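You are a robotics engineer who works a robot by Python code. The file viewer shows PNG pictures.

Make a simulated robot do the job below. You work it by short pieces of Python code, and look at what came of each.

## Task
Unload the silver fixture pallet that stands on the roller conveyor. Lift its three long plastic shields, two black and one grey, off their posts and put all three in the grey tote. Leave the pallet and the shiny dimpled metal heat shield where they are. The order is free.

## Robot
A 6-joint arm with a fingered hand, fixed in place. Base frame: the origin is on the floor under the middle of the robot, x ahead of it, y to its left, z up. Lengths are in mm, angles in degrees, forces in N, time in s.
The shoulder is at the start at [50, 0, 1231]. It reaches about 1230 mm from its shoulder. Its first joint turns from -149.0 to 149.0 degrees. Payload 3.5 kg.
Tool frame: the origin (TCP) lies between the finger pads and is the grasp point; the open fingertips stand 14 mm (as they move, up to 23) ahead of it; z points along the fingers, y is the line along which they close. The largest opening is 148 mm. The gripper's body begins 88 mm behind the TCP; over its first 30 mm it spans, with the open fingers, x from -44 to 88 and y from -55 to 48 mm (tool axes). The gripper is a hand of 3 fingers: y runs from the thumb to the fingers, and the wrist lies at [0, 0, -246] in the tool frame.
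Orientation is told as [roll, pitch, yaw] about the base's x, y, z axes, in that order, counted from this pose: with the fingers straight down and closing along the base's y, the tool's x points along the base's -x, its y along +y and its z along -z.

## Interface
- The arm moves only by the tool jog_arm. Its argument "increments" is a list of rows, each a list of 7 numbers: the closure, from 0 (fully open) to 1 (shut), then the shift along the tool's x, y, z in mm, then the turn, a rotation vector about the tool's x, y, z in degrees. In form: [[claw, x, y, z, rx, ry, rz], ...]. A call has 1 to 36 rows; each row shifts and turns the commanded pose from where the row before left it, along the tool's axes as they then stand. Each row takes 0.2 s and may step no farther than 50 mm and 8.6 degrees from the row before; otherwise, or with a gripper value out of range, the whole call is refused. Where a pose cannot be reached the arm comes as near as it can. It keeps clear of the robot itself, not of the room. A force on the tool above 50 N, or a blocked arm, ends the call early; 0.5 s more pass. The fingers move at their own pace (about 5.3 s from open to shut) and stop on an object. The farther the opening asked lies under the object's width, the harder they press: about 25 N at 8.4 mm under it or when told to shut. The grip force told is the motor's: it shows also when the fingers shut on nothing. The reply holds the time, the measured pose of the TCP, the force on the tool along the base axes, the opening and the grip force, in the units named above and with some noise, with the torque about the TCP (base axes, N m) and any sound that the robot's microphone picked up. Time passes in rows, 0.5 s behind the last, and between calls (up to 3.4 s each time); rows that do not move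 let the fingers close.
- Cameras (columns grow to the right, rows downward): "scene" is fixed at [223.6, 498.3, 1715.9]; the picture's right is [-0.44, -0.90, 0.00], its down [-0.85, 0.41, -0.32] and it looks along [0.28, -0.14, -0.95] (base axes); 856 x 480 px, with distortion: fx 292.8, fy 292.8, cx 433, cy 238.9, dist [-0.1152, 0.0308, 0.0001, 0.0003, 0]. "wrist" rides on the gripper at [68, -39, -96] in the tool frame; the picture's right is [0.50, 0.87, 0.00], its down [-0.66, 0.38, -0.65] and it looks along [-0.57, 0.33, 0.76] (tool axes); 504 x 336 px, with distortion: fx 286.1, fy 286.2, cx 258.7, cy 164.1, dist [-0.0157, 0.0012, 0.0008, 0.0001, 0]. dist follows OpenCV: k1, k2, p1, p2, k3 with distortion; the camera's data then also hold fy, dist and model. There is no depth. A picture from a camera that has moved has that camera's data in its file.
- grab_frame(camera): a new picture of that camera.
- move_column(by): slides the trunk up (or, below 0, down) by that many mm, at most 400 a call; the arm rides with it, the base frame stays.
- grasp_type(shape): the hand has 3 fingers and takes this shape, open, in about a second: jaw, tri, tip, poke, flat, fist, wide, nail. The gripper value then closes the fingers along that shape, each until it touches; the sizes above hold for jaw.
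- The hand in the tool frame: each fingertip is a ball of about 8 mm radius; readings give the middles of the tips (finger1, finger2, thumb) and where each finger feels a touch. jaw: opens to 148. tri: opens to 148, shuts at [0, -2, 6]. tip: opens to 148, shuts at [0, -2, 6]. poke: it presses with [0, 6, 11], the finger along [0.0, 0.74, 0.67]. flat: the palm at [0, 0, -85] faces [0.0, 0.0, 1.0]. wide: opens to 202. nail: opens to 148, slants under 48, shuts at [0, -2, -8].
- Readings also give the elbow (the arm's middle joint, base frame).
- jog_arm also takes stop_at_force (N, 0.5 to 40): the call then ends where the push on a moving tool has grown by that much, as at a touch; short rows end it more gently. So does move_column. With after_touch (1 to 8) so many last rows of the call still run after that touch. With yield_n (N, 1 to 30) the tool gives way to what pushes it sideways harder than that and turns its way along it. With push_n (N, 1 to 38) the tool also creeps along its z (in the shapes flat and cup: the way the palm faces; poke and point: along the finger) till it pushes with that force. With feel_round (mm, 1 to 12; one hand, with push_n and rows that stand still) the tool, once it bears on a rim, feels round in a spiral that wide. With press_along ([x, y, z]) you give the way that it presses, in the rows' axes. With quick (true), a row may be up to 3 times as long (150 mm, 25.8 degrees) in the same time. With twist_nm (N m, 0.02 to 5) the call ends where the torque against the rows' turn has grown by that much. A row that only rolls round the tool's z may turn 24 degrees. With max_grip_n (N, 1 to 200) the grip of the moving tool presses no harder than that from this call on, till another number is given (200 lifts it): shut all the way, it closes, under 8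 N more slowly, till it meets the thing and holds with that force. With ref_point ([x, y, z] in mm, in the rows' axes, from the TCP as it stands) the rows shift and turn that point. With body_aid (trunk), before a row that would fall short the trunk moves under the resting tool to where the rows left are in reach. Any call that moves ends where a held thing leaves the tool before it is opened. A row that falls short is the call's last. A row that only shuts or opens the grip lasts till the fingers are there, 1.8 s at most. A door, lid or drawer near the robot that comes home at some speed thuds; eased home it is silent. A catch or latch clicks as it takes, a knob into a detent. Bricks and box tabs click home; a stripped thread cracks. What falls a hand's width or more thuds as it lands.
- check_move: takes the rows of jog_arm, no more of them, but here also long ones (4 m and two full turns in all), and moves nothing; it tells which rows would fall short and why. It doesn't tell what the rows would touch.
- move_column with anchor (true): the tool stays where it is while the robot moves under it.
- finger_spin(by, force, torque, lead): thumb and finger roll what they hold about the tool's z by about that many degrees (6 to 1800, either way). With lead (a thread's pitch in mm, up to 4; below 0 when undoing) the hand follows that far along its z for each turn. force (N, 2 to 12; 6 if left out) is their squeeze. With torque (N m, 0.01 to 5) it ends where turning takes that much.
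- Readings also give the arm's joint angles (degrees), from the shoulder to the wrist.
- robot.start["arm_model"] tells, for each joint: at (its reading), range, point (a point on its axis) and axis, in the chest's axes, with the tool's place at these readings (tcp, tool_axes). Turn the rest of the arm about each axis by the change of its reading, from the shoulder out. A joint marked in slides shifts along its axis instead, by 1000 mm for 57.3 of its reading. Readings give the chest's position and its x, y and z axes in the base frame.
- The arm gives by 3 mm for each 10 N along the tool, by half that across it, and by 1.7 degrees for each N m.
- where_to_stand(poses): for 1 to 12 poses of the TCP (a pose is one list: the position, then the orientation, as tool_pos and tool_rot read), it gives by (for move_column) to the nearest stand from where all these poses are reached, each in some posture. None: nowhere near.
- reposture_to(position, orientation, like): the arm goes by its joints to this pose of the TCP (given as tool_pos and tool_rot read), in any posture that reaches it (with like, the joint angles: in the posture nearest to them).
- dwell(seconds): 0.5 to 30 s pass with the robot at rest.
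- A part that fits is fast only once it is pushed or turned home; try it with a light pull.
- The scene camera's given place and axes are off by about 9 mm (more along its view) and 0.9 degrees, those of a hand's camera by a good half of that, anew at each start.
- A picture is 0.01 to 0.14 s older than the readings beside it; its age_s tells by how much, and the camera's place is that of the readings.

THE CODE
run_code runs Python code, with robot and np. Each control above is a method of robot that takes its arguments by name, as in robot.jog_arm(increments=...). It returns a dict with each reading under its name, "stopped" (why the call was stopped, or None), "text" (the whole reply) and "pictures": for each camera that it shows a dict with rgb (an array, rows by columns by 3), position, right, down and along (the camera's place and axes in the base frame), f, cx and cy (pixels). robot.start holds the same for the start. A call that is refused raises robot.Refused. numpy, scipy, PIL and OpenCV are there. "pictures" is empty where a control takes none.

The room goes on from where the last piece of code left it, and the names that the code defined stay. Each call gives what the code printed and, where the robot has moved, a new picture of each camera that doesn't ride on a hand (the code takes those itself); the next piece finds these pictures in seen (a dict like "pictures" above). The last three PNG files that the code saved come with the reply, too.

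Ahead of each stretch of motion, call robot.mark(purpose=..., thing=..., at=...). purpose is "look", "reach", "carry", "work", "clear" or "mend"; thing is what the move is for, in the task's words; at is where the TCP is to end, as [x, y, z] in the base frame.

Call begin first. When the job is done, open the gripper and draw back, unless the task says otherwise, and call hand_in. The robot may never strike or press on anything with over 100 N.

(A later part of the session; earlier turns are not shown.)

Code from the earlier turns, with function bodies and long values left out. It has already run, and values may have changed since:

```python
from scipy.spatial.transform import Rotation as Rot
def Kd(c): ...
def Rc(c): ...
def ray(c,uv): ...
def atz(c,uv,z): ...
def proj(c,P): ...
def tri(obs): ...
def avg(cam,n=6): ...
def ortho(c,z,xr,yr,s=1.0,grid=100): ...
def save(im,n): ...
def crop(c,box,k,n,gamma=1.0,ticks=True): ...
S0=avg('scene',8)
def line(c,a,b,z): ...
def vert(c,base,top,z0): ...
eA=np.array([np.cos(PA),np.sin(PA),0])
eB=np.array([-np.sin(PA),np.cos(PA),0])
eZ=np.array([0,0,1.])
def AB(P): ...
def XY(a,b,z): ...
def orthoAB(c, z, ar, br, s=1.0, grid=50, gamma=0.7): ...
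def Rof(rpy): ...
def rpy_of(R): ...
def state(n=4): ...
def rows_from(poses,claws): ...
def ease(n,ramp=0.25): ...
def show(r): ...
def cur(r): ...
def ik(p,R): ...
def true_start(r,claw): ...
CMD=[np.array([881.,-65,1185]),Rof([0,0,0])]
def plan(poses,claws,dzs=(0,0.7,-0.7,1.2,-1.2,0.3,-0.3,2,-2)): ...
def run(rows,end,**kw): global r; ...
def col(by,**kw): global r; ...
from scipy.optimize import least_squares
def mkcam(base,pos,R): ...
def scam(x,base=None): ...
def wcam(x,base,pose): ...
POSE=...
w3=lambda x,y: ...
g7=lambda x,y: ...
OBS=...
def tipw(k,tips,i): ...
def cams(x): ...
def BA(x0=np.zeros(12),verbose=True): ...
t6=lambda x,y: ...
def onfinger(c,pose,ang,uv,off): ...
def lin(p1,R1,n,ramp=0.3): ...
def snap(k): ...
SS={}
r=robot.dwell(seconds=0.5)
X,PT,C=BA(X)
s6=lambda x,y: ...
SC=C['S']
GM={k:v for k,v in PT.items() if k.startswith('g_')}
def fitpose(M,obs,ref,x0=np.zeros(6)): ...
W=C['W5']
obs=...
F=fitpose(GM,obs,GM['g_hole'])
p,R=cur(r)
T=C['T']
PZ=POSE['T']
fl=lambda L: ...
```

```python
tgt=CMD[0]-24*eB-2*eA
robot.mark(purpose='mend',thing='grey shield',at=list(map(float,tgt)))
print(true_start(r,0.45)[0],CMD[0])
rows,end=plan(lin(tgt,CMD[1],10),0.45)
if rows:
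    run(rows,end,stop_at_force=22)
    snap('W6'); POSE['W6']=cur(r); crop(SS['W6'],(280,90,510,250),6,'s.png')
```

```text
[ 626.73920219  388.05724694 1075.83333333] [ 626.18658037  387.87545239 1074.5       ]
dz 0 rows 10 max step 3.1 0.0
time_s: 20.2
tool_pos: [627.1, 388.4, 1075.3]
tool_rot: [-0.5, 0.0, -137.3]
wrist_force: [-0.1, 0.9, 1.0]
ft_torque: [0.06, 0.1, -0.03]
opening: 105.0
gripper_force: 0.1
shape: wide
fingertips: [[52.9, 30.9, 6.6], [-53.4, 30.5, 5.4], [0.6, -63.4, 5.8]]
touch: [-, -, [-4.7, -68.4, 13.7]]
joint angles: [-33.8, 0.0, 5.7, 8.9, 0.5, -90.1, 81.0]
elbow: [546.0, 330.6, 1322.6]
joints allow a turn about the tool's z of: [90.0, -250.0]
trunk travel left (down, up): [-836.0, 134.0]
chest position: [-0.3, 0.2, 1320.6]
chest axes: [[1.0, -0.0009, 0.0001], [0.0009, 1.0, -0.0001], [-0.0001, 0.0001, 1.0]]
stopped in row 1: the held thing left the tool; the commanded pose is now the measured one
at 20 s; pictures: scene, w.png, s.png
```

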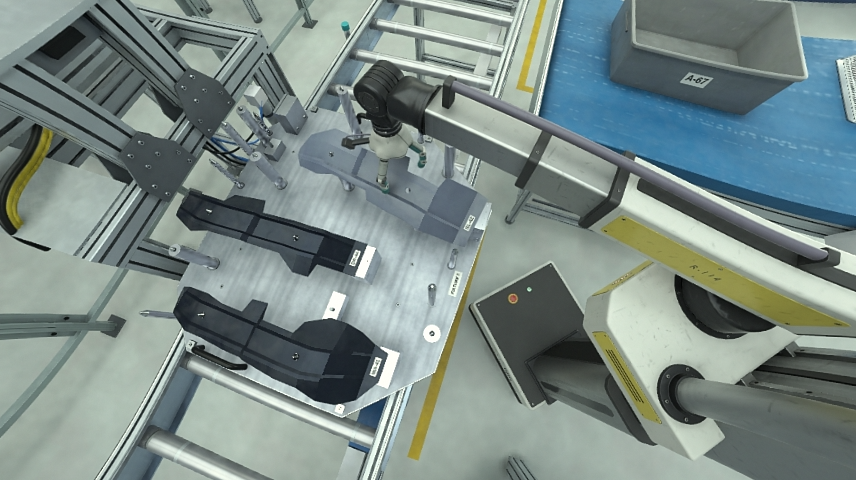

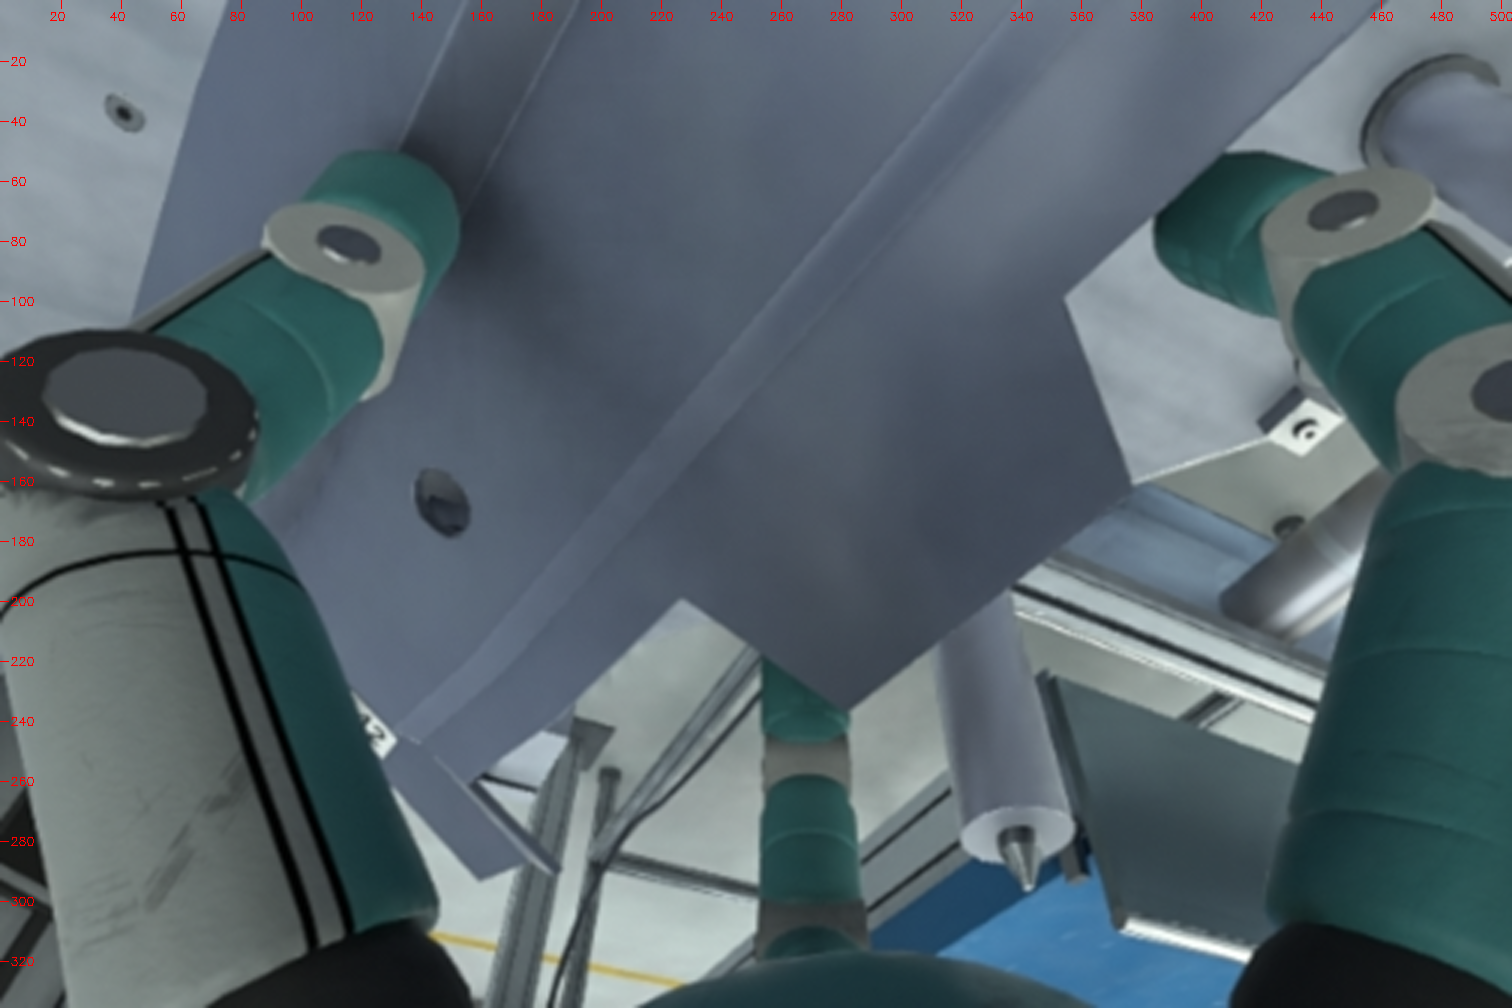

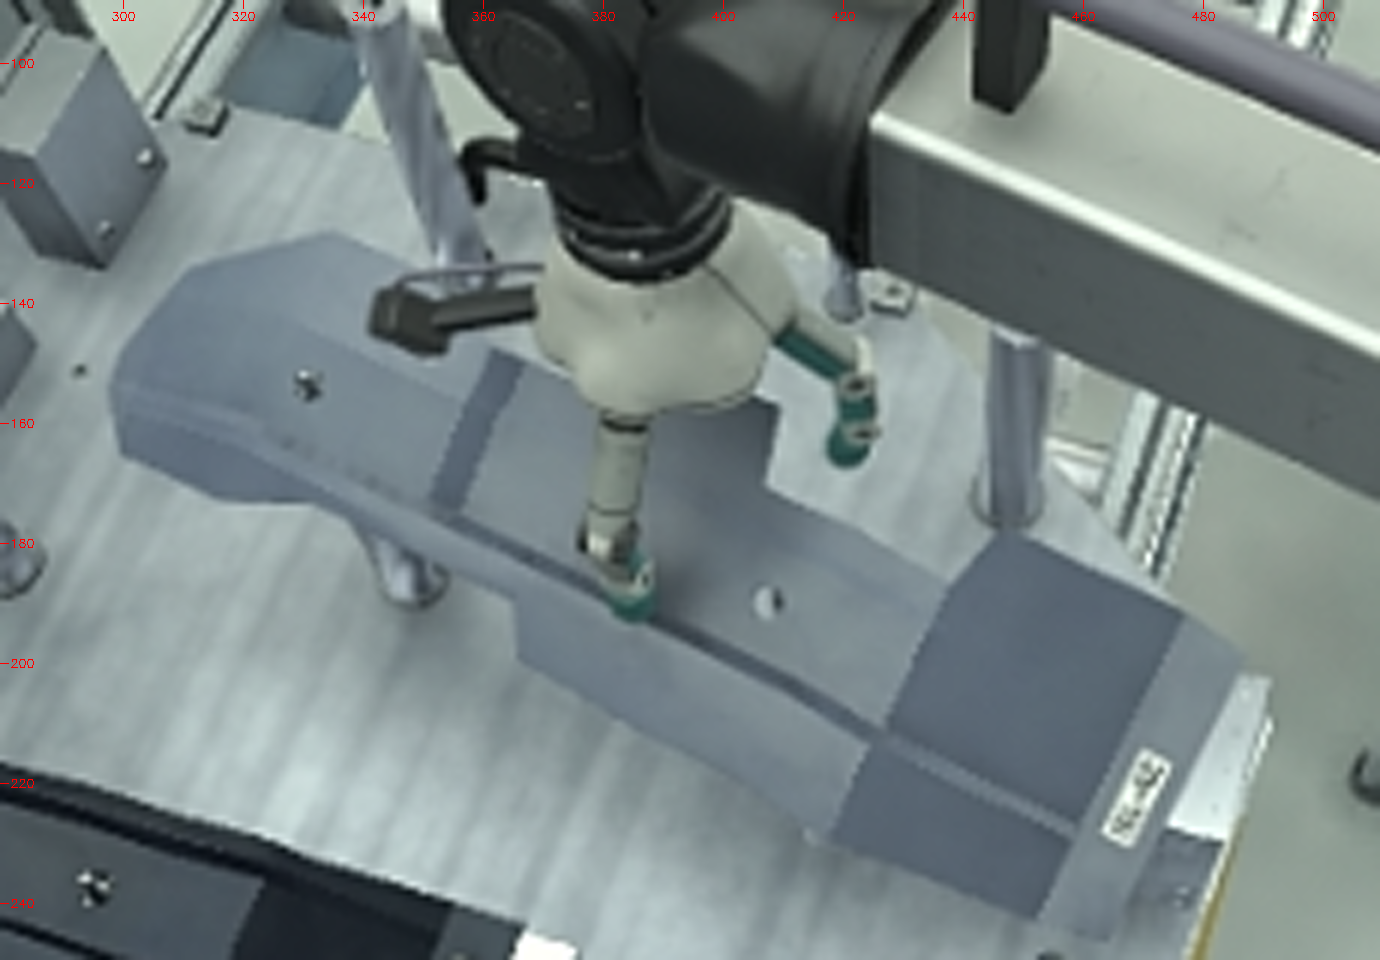

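```python
CMD[0],CMD[1]=true_start(r,0.45); print(AB(CMD[0]),rpy_of(CMD[1]))
C=cams(X);W=C['W6']
GM['g_end+'],e=tri([(SC,(400+880/12-.5,160+890/12-.5)),(C['W2'],w3(364,556))]);print('end+',AB(GM['g_end+']),e)
for nm,s_,w_ in [('blockA',(400+1012/12-.5,160+840/12-.5),(398,602)),('blockB',(400+1103/12-.5,160+517/12-.5),(551,646))]:
    P,e=tri([(SC,s_),(C['W2'],w3(*w_))]);print(nm,AB(P),e)
obs=[('g_hole',W,w3(442,502),3),('g_tab_far',W,w3(1134,488),3),('g_tab_near',W,w3(843,712),3),('g_tabroot_near',W,w3(683,598),3),('g_tabroot_far',W,w3(1064,297),3),('g_spike',W,w3(557,875),3),('g_end-',W,w3(480,881),3),('g_bend-',W,w3(470,782),3),
('g_fl_out',SC,s6(520,660),.7),('g_fl_in',SC,s6(514,600),.7),('g_hole',SC,s6(769,602),.7),('g_hole2',SC,s6(308,388),.7),('g_end-',SC,s6(1248,661),.7),('g_bend+',SC,s6(830,842),.7),('g_tab_near',SC,s6(779,405),.7),('g_tabroot_near',SC,s6(766,484),.7)]
F=fitpose(GM,obs,GM['g_hole'])
for n in GM: print(n,AB(GM[n]).round(1),AB(F(GM[n])).round(1))
p,R=cur(r); print([AB(p+R@np.array(t)).round(1) for t in r['fingertips']])
print('com',AB(F(XY(708,-165,1048))))
print('pinA',AB(vert(SC,(452,265),(455,250),902)[0]),vert(SC,(452,265),(455,250),902))
print('smallblock',AB(vert(SC,(425.5,233),(425.5,226),902)[0]),vert(SC,(425.5,233),(425.5,226),902))
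```

```text
[ 713.94794004 -181.08498699 1075.3436936 ] [-5.19040351e-01  3.84710187e-02 -1.37255106e+02]
end+ [ 481.99810222  -94.43110498 1000.15699174] [array([-0.3,  0.3]), array([0.5, 0.6])]
blockA [ 457.11591411 -115.3540168   999.46919035] [array([ 0., -0.]), array([-0. , -0.1])]
blockB [ 455.58306945 -196.54513771  995.1598337 ] [array([-0.2,  0.4]), array([0.6, 0.6])]
shift [ 2.2 36.9  4.6] rot(a,b,z) [-29.5   2.4  -9.8] res [-0.2  0.2 -1.2 -0.1  1.  -0.2  0.4  0.1 -0.1  1.1  0.5  0.1  0.1  0.1
 -0.2  0.1  0.  -0.  -0.2  0.5 -0.9  0.8  0.7 -0.7 -0.3 -1.3 -0.6 -0.5
 -0.3  0.4 -0.1  0.9]
g_fl_in [ 762.8 -127.7 1068.1] [ 770.6 -109.7 1051.3]
g_fl_out [ 752.8 -105.9 1063.2] [ 763.7  -91.7 1036.2]
g_tabroot_far [ 760.6 -220.1 1050.9] [ 752.9 -196.7 1081.9]
g_tab_far [ 750.7 -241.9 1053. ] [ 740.  -212.8 1094.5]
g_tab_near [ 693.3 -244.6 1052. ] [ 683.  -205.5 1094.7]
g_tabroot_near [ 684.7 -212.7 1052.7] [ 679.4 -176.4 1079.5]
g_hole [ 663.8 -169.6 1059.1] [ 666.  -132.7 1063.7]
g_spike [ 587.1 -237.8 1042.8] [ 578.7 -185.8 1083. ]
g_end- [ 480.4 -229.5 1000.3] [ 471.4 -180.8 1041.4]
g_bend+ [ 601.   -93.2 1060.8] [ 616.   -55.6 1027.3]
g_bend- [ 599.6 -206.9 1051.7] [ 596.5 -157.2 1075.5]
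g_step_lo [ 800.9 -217.4 1059.8] [ 793.7 -197.2 1088.5]
g_step_hi [ 812.3 -218.6 1067.3] [ 805.4 -196.5 1095.6]
g_pin [ 662.6 -170.4 1068.8] [ 665.5 -128.4 1072.6]
g_hole2 [ 886.4 -175.2 1066. ] [ 884.9 -172.8 1073.4]
g_end+ [ 482.   -94.4 1000.2] [493.6 -65.5 974.7]
[array([ 766. , -215.1, 1068.4]), array([ 659.9, -208.6, 1069.6]), array([ 719.3, -118. , 1070.1])]
com [ 709.30210792 -141.88021594 1052.00055786]
pinA [510.1571625  -25.87797424 902.        ] (array([373., 349., 902.]), np.float64(1048.0), np.float64(1.5))
smallblock [610.08566379 -94.80760959 902.        ] (array([492., 373., 902.]), np.float64(958.0), np.float64(0.3))
at 20 s; pictures: scene
```

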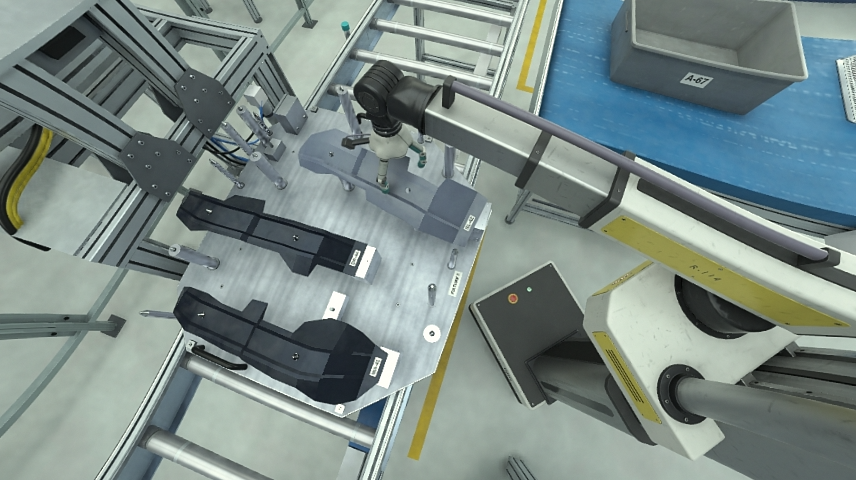

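```python
tgt=CMD[0]-16*eB-2*eA
robot.mark(purpose='mend',thing='grey shield',at=list(map(float,tgt)))
rows,end=plan(lin(tgt,Rof([0,0,-137.3]),6),0.45)
if rows:
    run(rows,end,stop_at_force=10)
    if r['stopped']: CMD[0],CMD[1]=true_start(r,0.45)
    snap('W7'); POSE['W7']=cur(r); crop(SS['W7'],(280,90,510,250),6,'s.png')
```

```text
dz 0 rows 6 max step 3.4 0.1
time_s: 22.0
tool_pos: [635.9, 376.6, 1076.1]
tool_rot: [-0.7, 0.0, -137.3]
wrist_force: [-2.3, 3.4, 1.6]
ft_torque: [0.14, 0.14, -0.04]
opening: 111.7
gripper_force: 0.0
shape: wide
fingertips: [[54.7, 31.7, 5.6], [-54.1, 30.9, 6.4], [0.5, -66.6, 6.0]]
touch: [-, -, [-0.5, -62.7, 9.2]]
joint angles: [-32.4, 0.0, 5.7, 8.9, 0.7, -90.1, 79.8]
elbow: [553.6, 321.8, 1322.1]
joints allow a turn about the tool's z of: [90.0, -250.0]
trunk travel left (down, up): [-836.0, 134.0]
chest position: [-0.6, 0.4, 1320.9]
chest axes: [[1.0, 0.0004, 0.0003], [-0.0004, 1.0, -0.0003], [-0.0003, 0.0003, 1.0]]
at 22 s; pictures: scene, w.png, s.png
```

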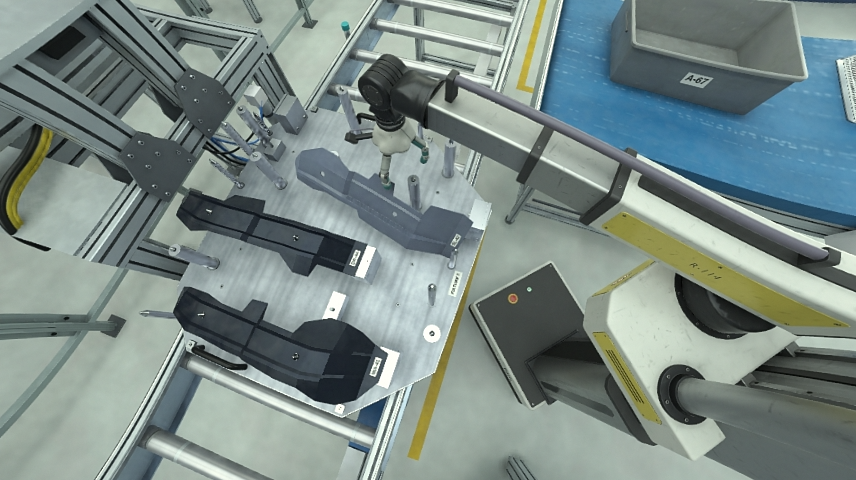

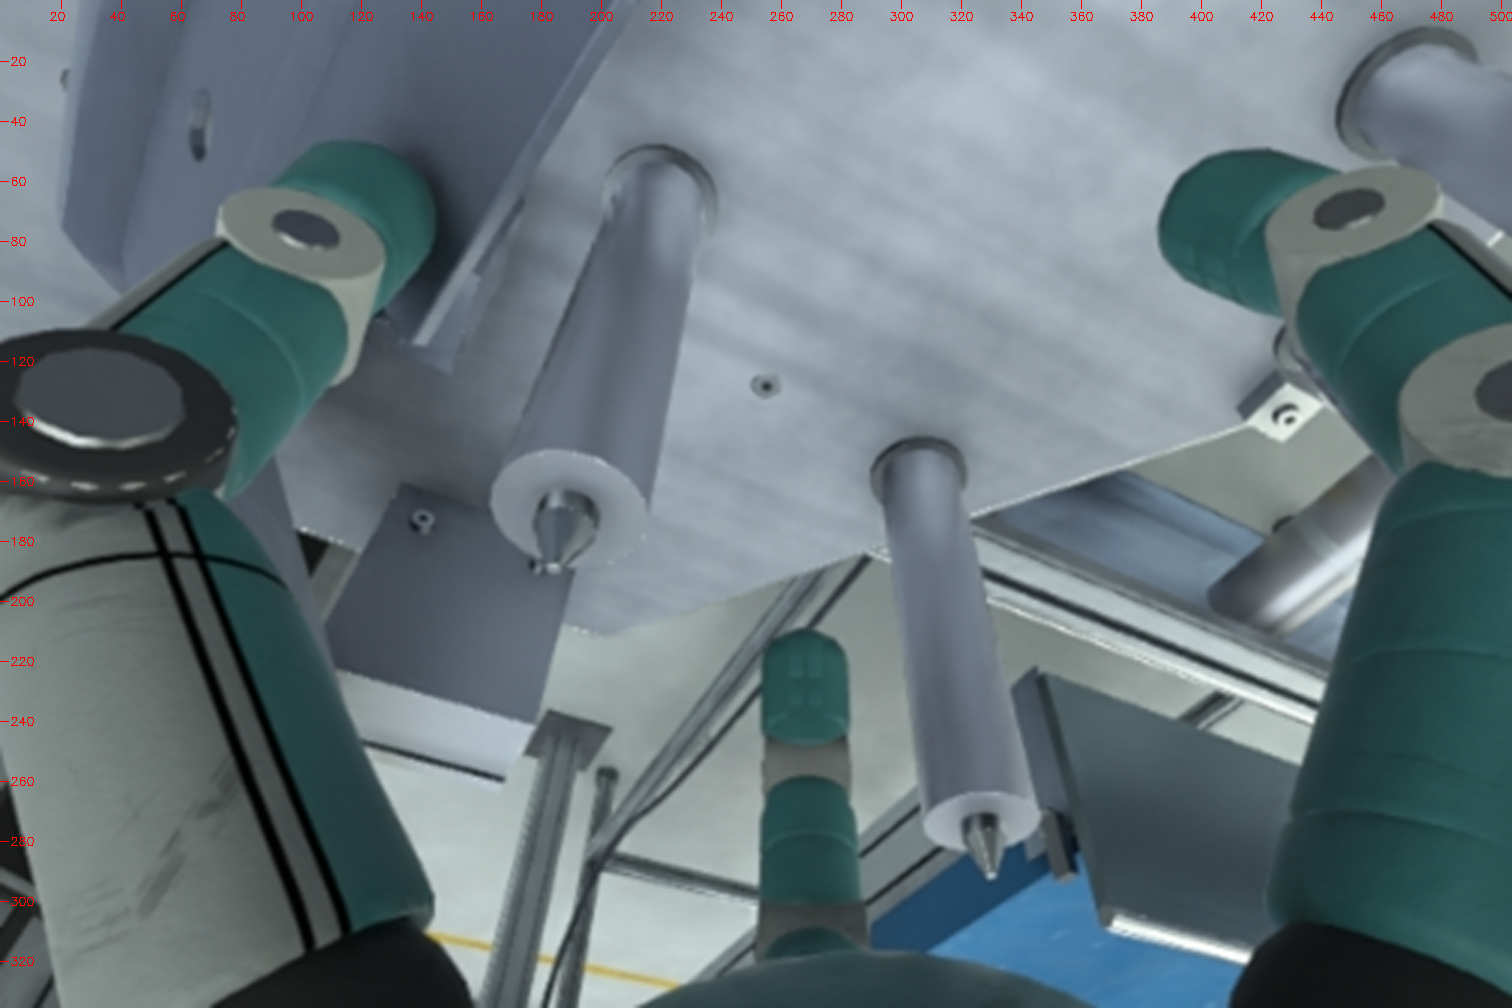

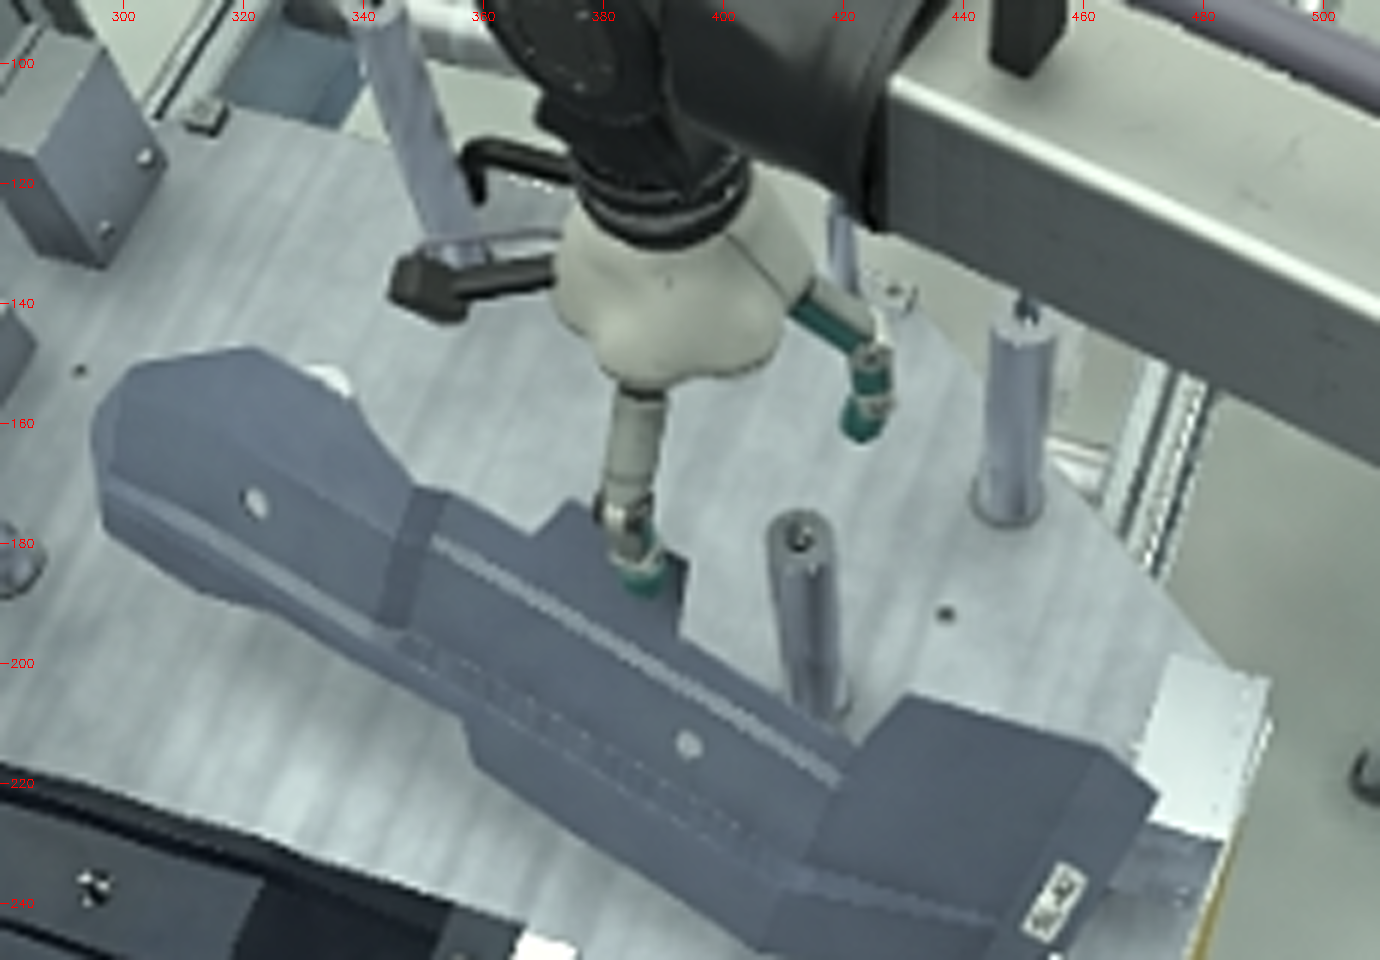

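```python
crop(SS['W7'],(280,130,510,290),6,'s.png',1.1)
C=cams(X);W=C['W7']
obs=[('g_hole',W,w3(201,123),3),('g_tab_near',W,w3(415,345),3),('g_spike',W,w3(450,374),6),
('g_fl_out',SC,s6(472,763),.7),('g_fl_in',SC,s6(461,716),.7),('g_hole',SC,s6(689,744),.7),('g_hole2',SC,s6(256,501),.7),('g_end-',SC,s6(1160,795),.7),('g_bend+',SC,s6(758,951),.7),('g_tab_near',SC,s6(688,560),.7),('g_tabroot_near',SC,s6(678,637),.7),('g_tab_far',SC,s6(572,499),.7),('g_tabroot_far',SC,s6(530,535),.7),('g_spike',SC,s6(910,692),.7),('g_bend-',SC,s6(857,745),.7),('g_step_lo',SC,s6(450,492),.7),('g_step_hi',SC,s6(416,484),.7)]
F=fitpose(GM,obs,GM['g_hole'],np.r_[60*eB-30*eZ,-55*eA-12*eZ])
for n in GM: print(n,AB(GM[n]).round(1),AB(F(GM[n])).round(1))
p,R=cur(r); print([AB(p+R@np.array(t)).round(1) for t in r['fingertips']])
print('com',AB(F(XY(708,-165,1048))))
for uv,z in [((395,183),1064),((520,215),1064),((215,230),1055),((78,380),1045),((110,417),1048),((245,445),1065),((375,423),1072)]:
    P=atz(SC,g7(*uv),z); print(AB(P).round(),AB(F(P)).round())
```

```text
shift [ 24.1  86.9 -43.6] rot(a,b,z) [-51.6   1.6 -14.3] res [  0.2  -0.    1.    0.3 -10.1  13.6   0.5   0.   -0.1   0.5  -0.4   0.5
  -0.   -1.6  -0.2  -0.1  -0.9  -0.2   0.3   0.1   1.1  -0.5  -0.9   0.3
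   1.7  -0.7   1.4   0.1  -0.6   0.   -1.2   1.6  -0.7   1.1]
g_fl_in [ 762.8 -127.7 1068.1] [793.7 -73.2 996.5]
g_fl_out [ 752.8 -105.9 1063.2] [787.8 -61.8 975.6]
g_tabroot_far [ 760.6 -220.1 1050.9] [ 770.6 -140.9 1057.5]
g_tab_far [ 750.7 -241.9 1053. ] [ 756.8 -150.1 1075. ]
g_tab_near [ 693.3 -244.6 1052. ] [ 700.4 -139.3 1071.8]
g_tabroot_near [ 684.7 -212.7 1052.7] [ 698.6 -117.9 1046.7]
g_hole [ 663.8 -169.6 1059.1] [ 687.9  -82.6 1015.5]
g_spike [ 587.1 -237.8 1042.8] [ 597.6 -118.4 1052.3]
g_end- [ 480.4 -229.5 1000.3] [ 490.2 -122.2 1010.7]
g_bend+ [ 601.   -93.2 1060.8] [642.7 -21.8 952.1]
g_bend- [ 599.6 -206.9 1051.7] [ 617.1  -96.1 1034.7]
g_step_lo [ 800.9 -217.4 1059.8] [ 811.4 -141.6 1064.1]
g_step_hi [ 812.3 -218.6 1067.3] [ 823.2 -139.1 1070.7]
g_pin [ 662.6 -170.4 1068.8] [ 687.8  -75.3 1022. ]
g_hole2 [ 886.4 -175.2 1066. ] [ 903.7 -131.  1042.1]
g_end+ [ 482.   -94.4 1000.2] [519.2 -42.3 905.6]
[array([ 765.4, -230.5, 1070.1]), array([ 656.9, -223.5, 1069.3]), array([ 717. , -129.3, 1070.9])]
com [ 730.34507388  -98.49892448 1008.55275947]
[ 903. -235. 1064.] [ 907. -172. 1088.]
[ 850. -234. 1064.] [ 856. -159. 1084.]
[ 968. -201. 1055.] [ 976. -173. 1062.]
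[ 997. -129. 1045.] [1018. -145. 1002.]
[ 975. -116. 1048.] [ 999. -130.  992.]
[ 908. -112. 1065.] [938. -99. 994.]
[ 861. -130. 1072.] [ 889.  -94. 1009.]
at 22 s; pictures: s.png
```

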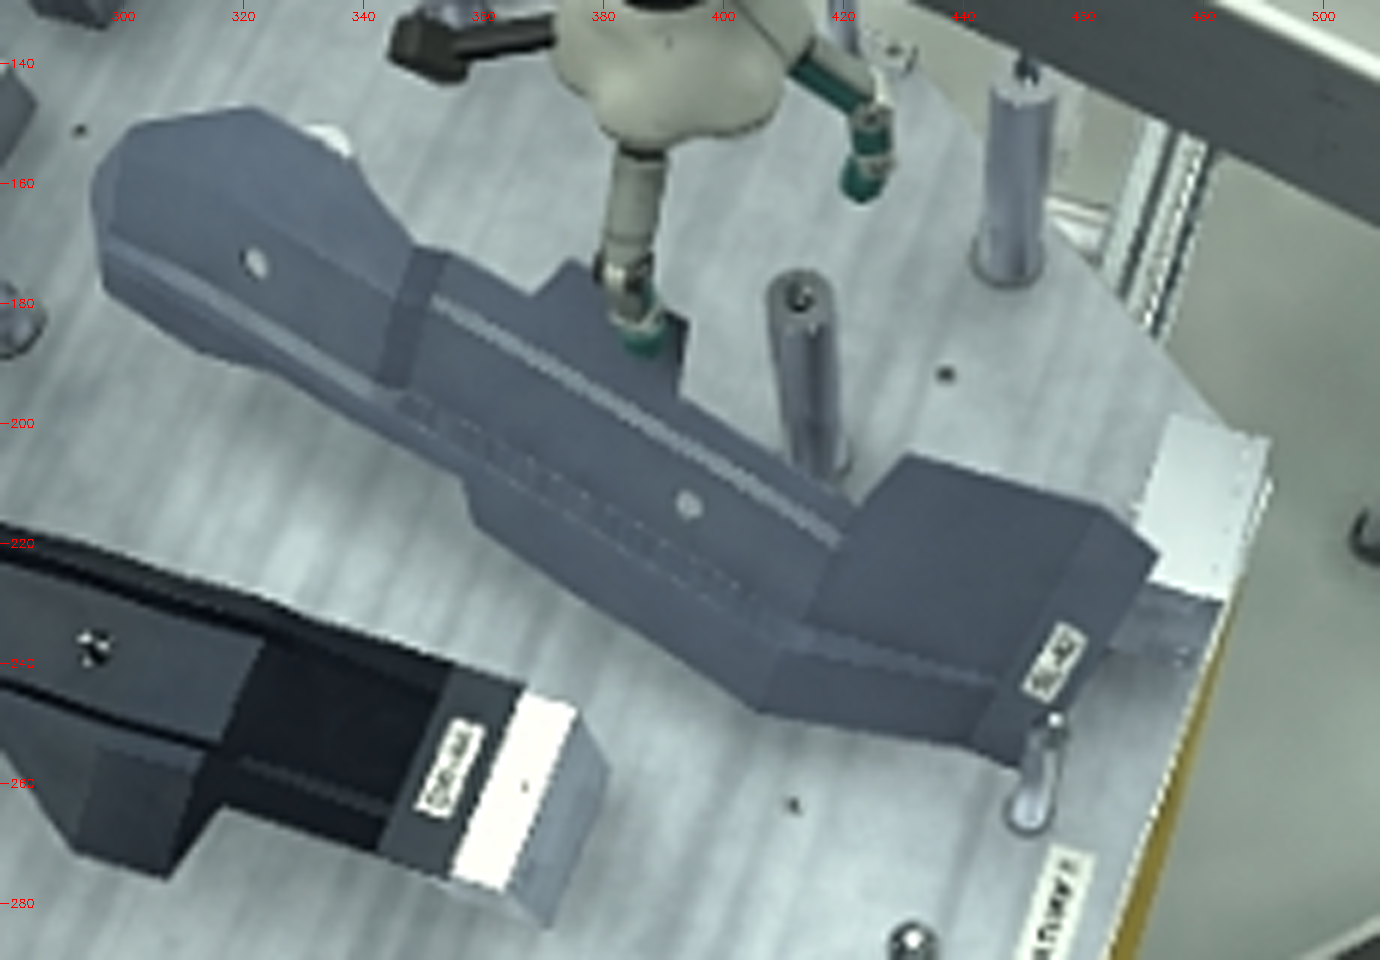

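```python
robot.mark(purpose='mend',thing='grey shield',at=list(map(float,XY(715,-146,1072))))
r=robot.jog_arm(increments=[[0.485,0,0,0,0,0,0]]); print(r['text'])
if r['stopped']: CMD[0],CMD[1]=true_start(r,0.485)
snap('W8'); POSE['W8']=cur(r); crop(SS['W8'],(280,130,510,290),6,'s.png',1.1)
```

```text
time_s: 23.1
tool_pos: [635.0, 377.2, 1075.8]
tool_rot: [-0.8, 0.0, -137.2]
wrist_force: [-3.0, 4.9, 1.5]
mean force: [-2.78, 3.75, 2.86]
ft_torque: [0.14, 0.09, -0.04]
opening: 103.1
gripper_force: 0.0
shape: wide
fingertips: [[51.6, 29.8, 6.0], [-51.6, 29.8, 6.6], [-0.5, -66.3, 5.4]]
touch: [-, -, [-0.8, -60.8, 8.5]]
joint angles: [-32.5, 0.0, 5.7, 8.9, 0.8, -90.1, 79.8]
elbow: [553.6, 321.8, 1322.1]
joints allow a turn about the tool's z of: [90.0, -250.0]
trunk travel left (down, up): [-836.0, 134.0]
chest position: [-0.8, 0.6, 1320.8]
chest axes: [[1.0, 0.0002, 0.0004], [-0.0002, 1.0, -0.0005], [-0.0004, 0.0005, 1.0]]
at 23 s; pictures: scene, w.png, s.png
```

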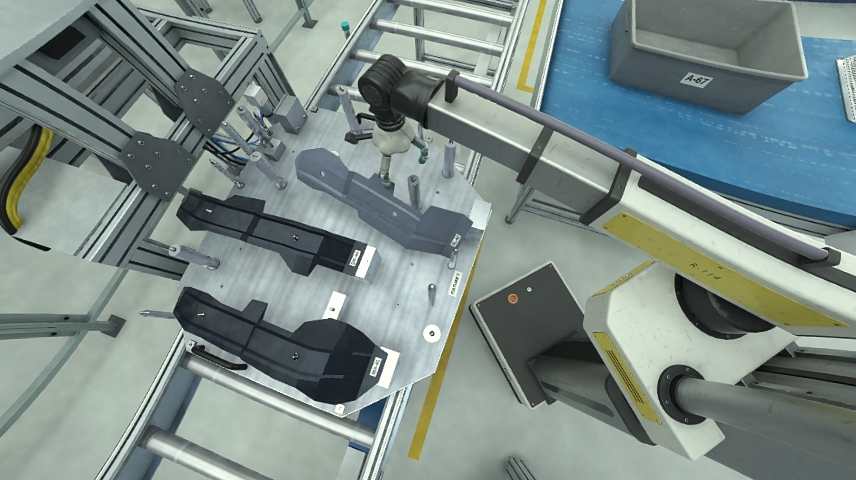

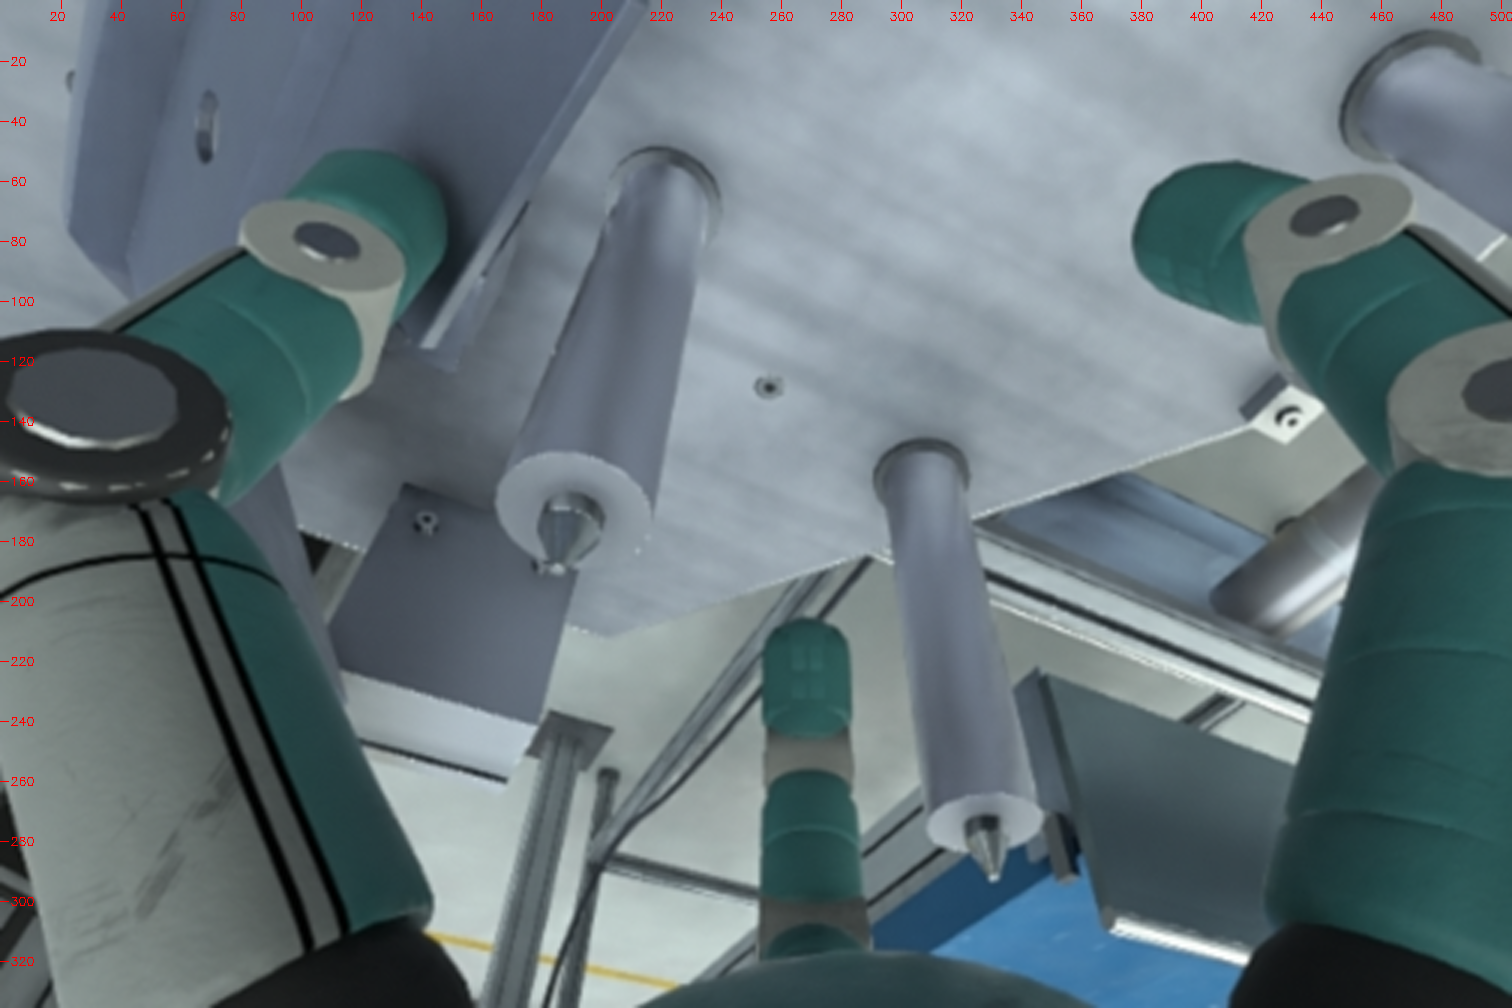

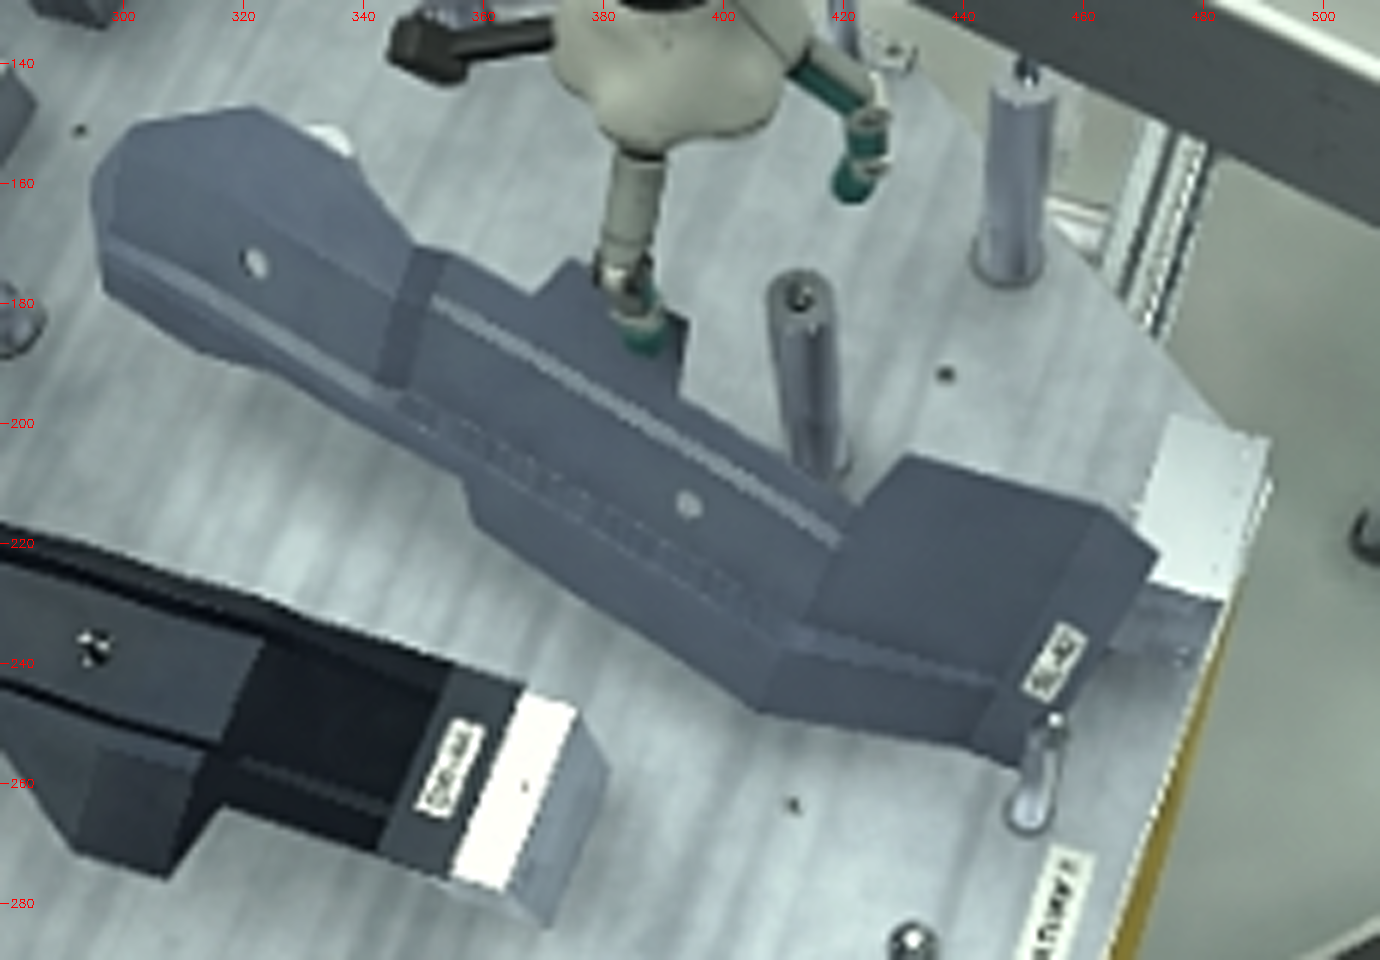

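```python
rr=lambda c:8+101*(1-c)
TH=CMD[0]+CMD[1]@np.array([0,-rr(0.485),0]); print(AB(TH))
def thumbfix(c0,c1,y0,y1,n,shift=np.zeros(3)):
    poses=[];cl=[]
    for t in np.arange(1,n+1)/n:
        c=c0+(c1-c0)*t;R=Rof([0,0,y0+(y1-y0)*t]);p=TH+shift*t+R@np.array([0,rr(c),0]);p[2]=CMD[0][2]
        poses.append((p,R));cl.append(c)
    return poses,cl
poses,cl=thumbfix(0.485,0.76,-137.3,-144,11)
rows,end=plan(poses,cl)
if rows:
    run(rows,end)
    if r['stopped']: CMD[0],CMD[1]=true_start(r,0.76)
    snap('W9'); POSE['W9']=cur(r); crop(SS['W9'],(280,130,510,290),6,'s.png',1.1)
    p,R=cur(r); print([AB(p+R@np.array(t)).round(1) for t in r['fingertips']])
```

```text
[ 715.40264512 -137.16950287 1075.33355662]
dz 0 rows 11 max step 2.6 0.6
time_s: 25.8
tool_pos: [612.6, 395.6, 1076.0]
tool_rot: [0.1, 0.1, -144.0]
wrist_force: [-4.1, 3.1, 0.5]
ft_torque: [0.08, 0.05, 0.04]
opening: 60.0
gripper_force: 5.3
shape: wide
fingertips: [[28.0, 16.2, 4.4], [-28.5, 16.3, 3.6], [-0.5, -39.9, 6.7]]
touch: [-, -, [0.5, -34.9, 10.6]]
joint angles: [-35.0, 0.0, 5.5, 8.7, 0.0, -89.9, 89.0]
elbow: [531.4, 337.5, 1319.7]
joints allow a turn about the tool's z of: [80.0, -260.0]
trunk travel left (down, up): [-836.0, 134.0]
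chest position: [-0.8, 0.4, 1320.9]
chest axes: [[1.0, 0.0003, 0.0004], [-0.0003, 1.0, -0.0003], [-0.0004, 0.0003, 1.0]]
[array([ 734.9, -186.7, 1071.7]), array([ 679.2, -177. , 1072.4]), array([ 716.6, -126.5, 1069.2])]
at 28 s; pictures: scene, w.png, s.png
```

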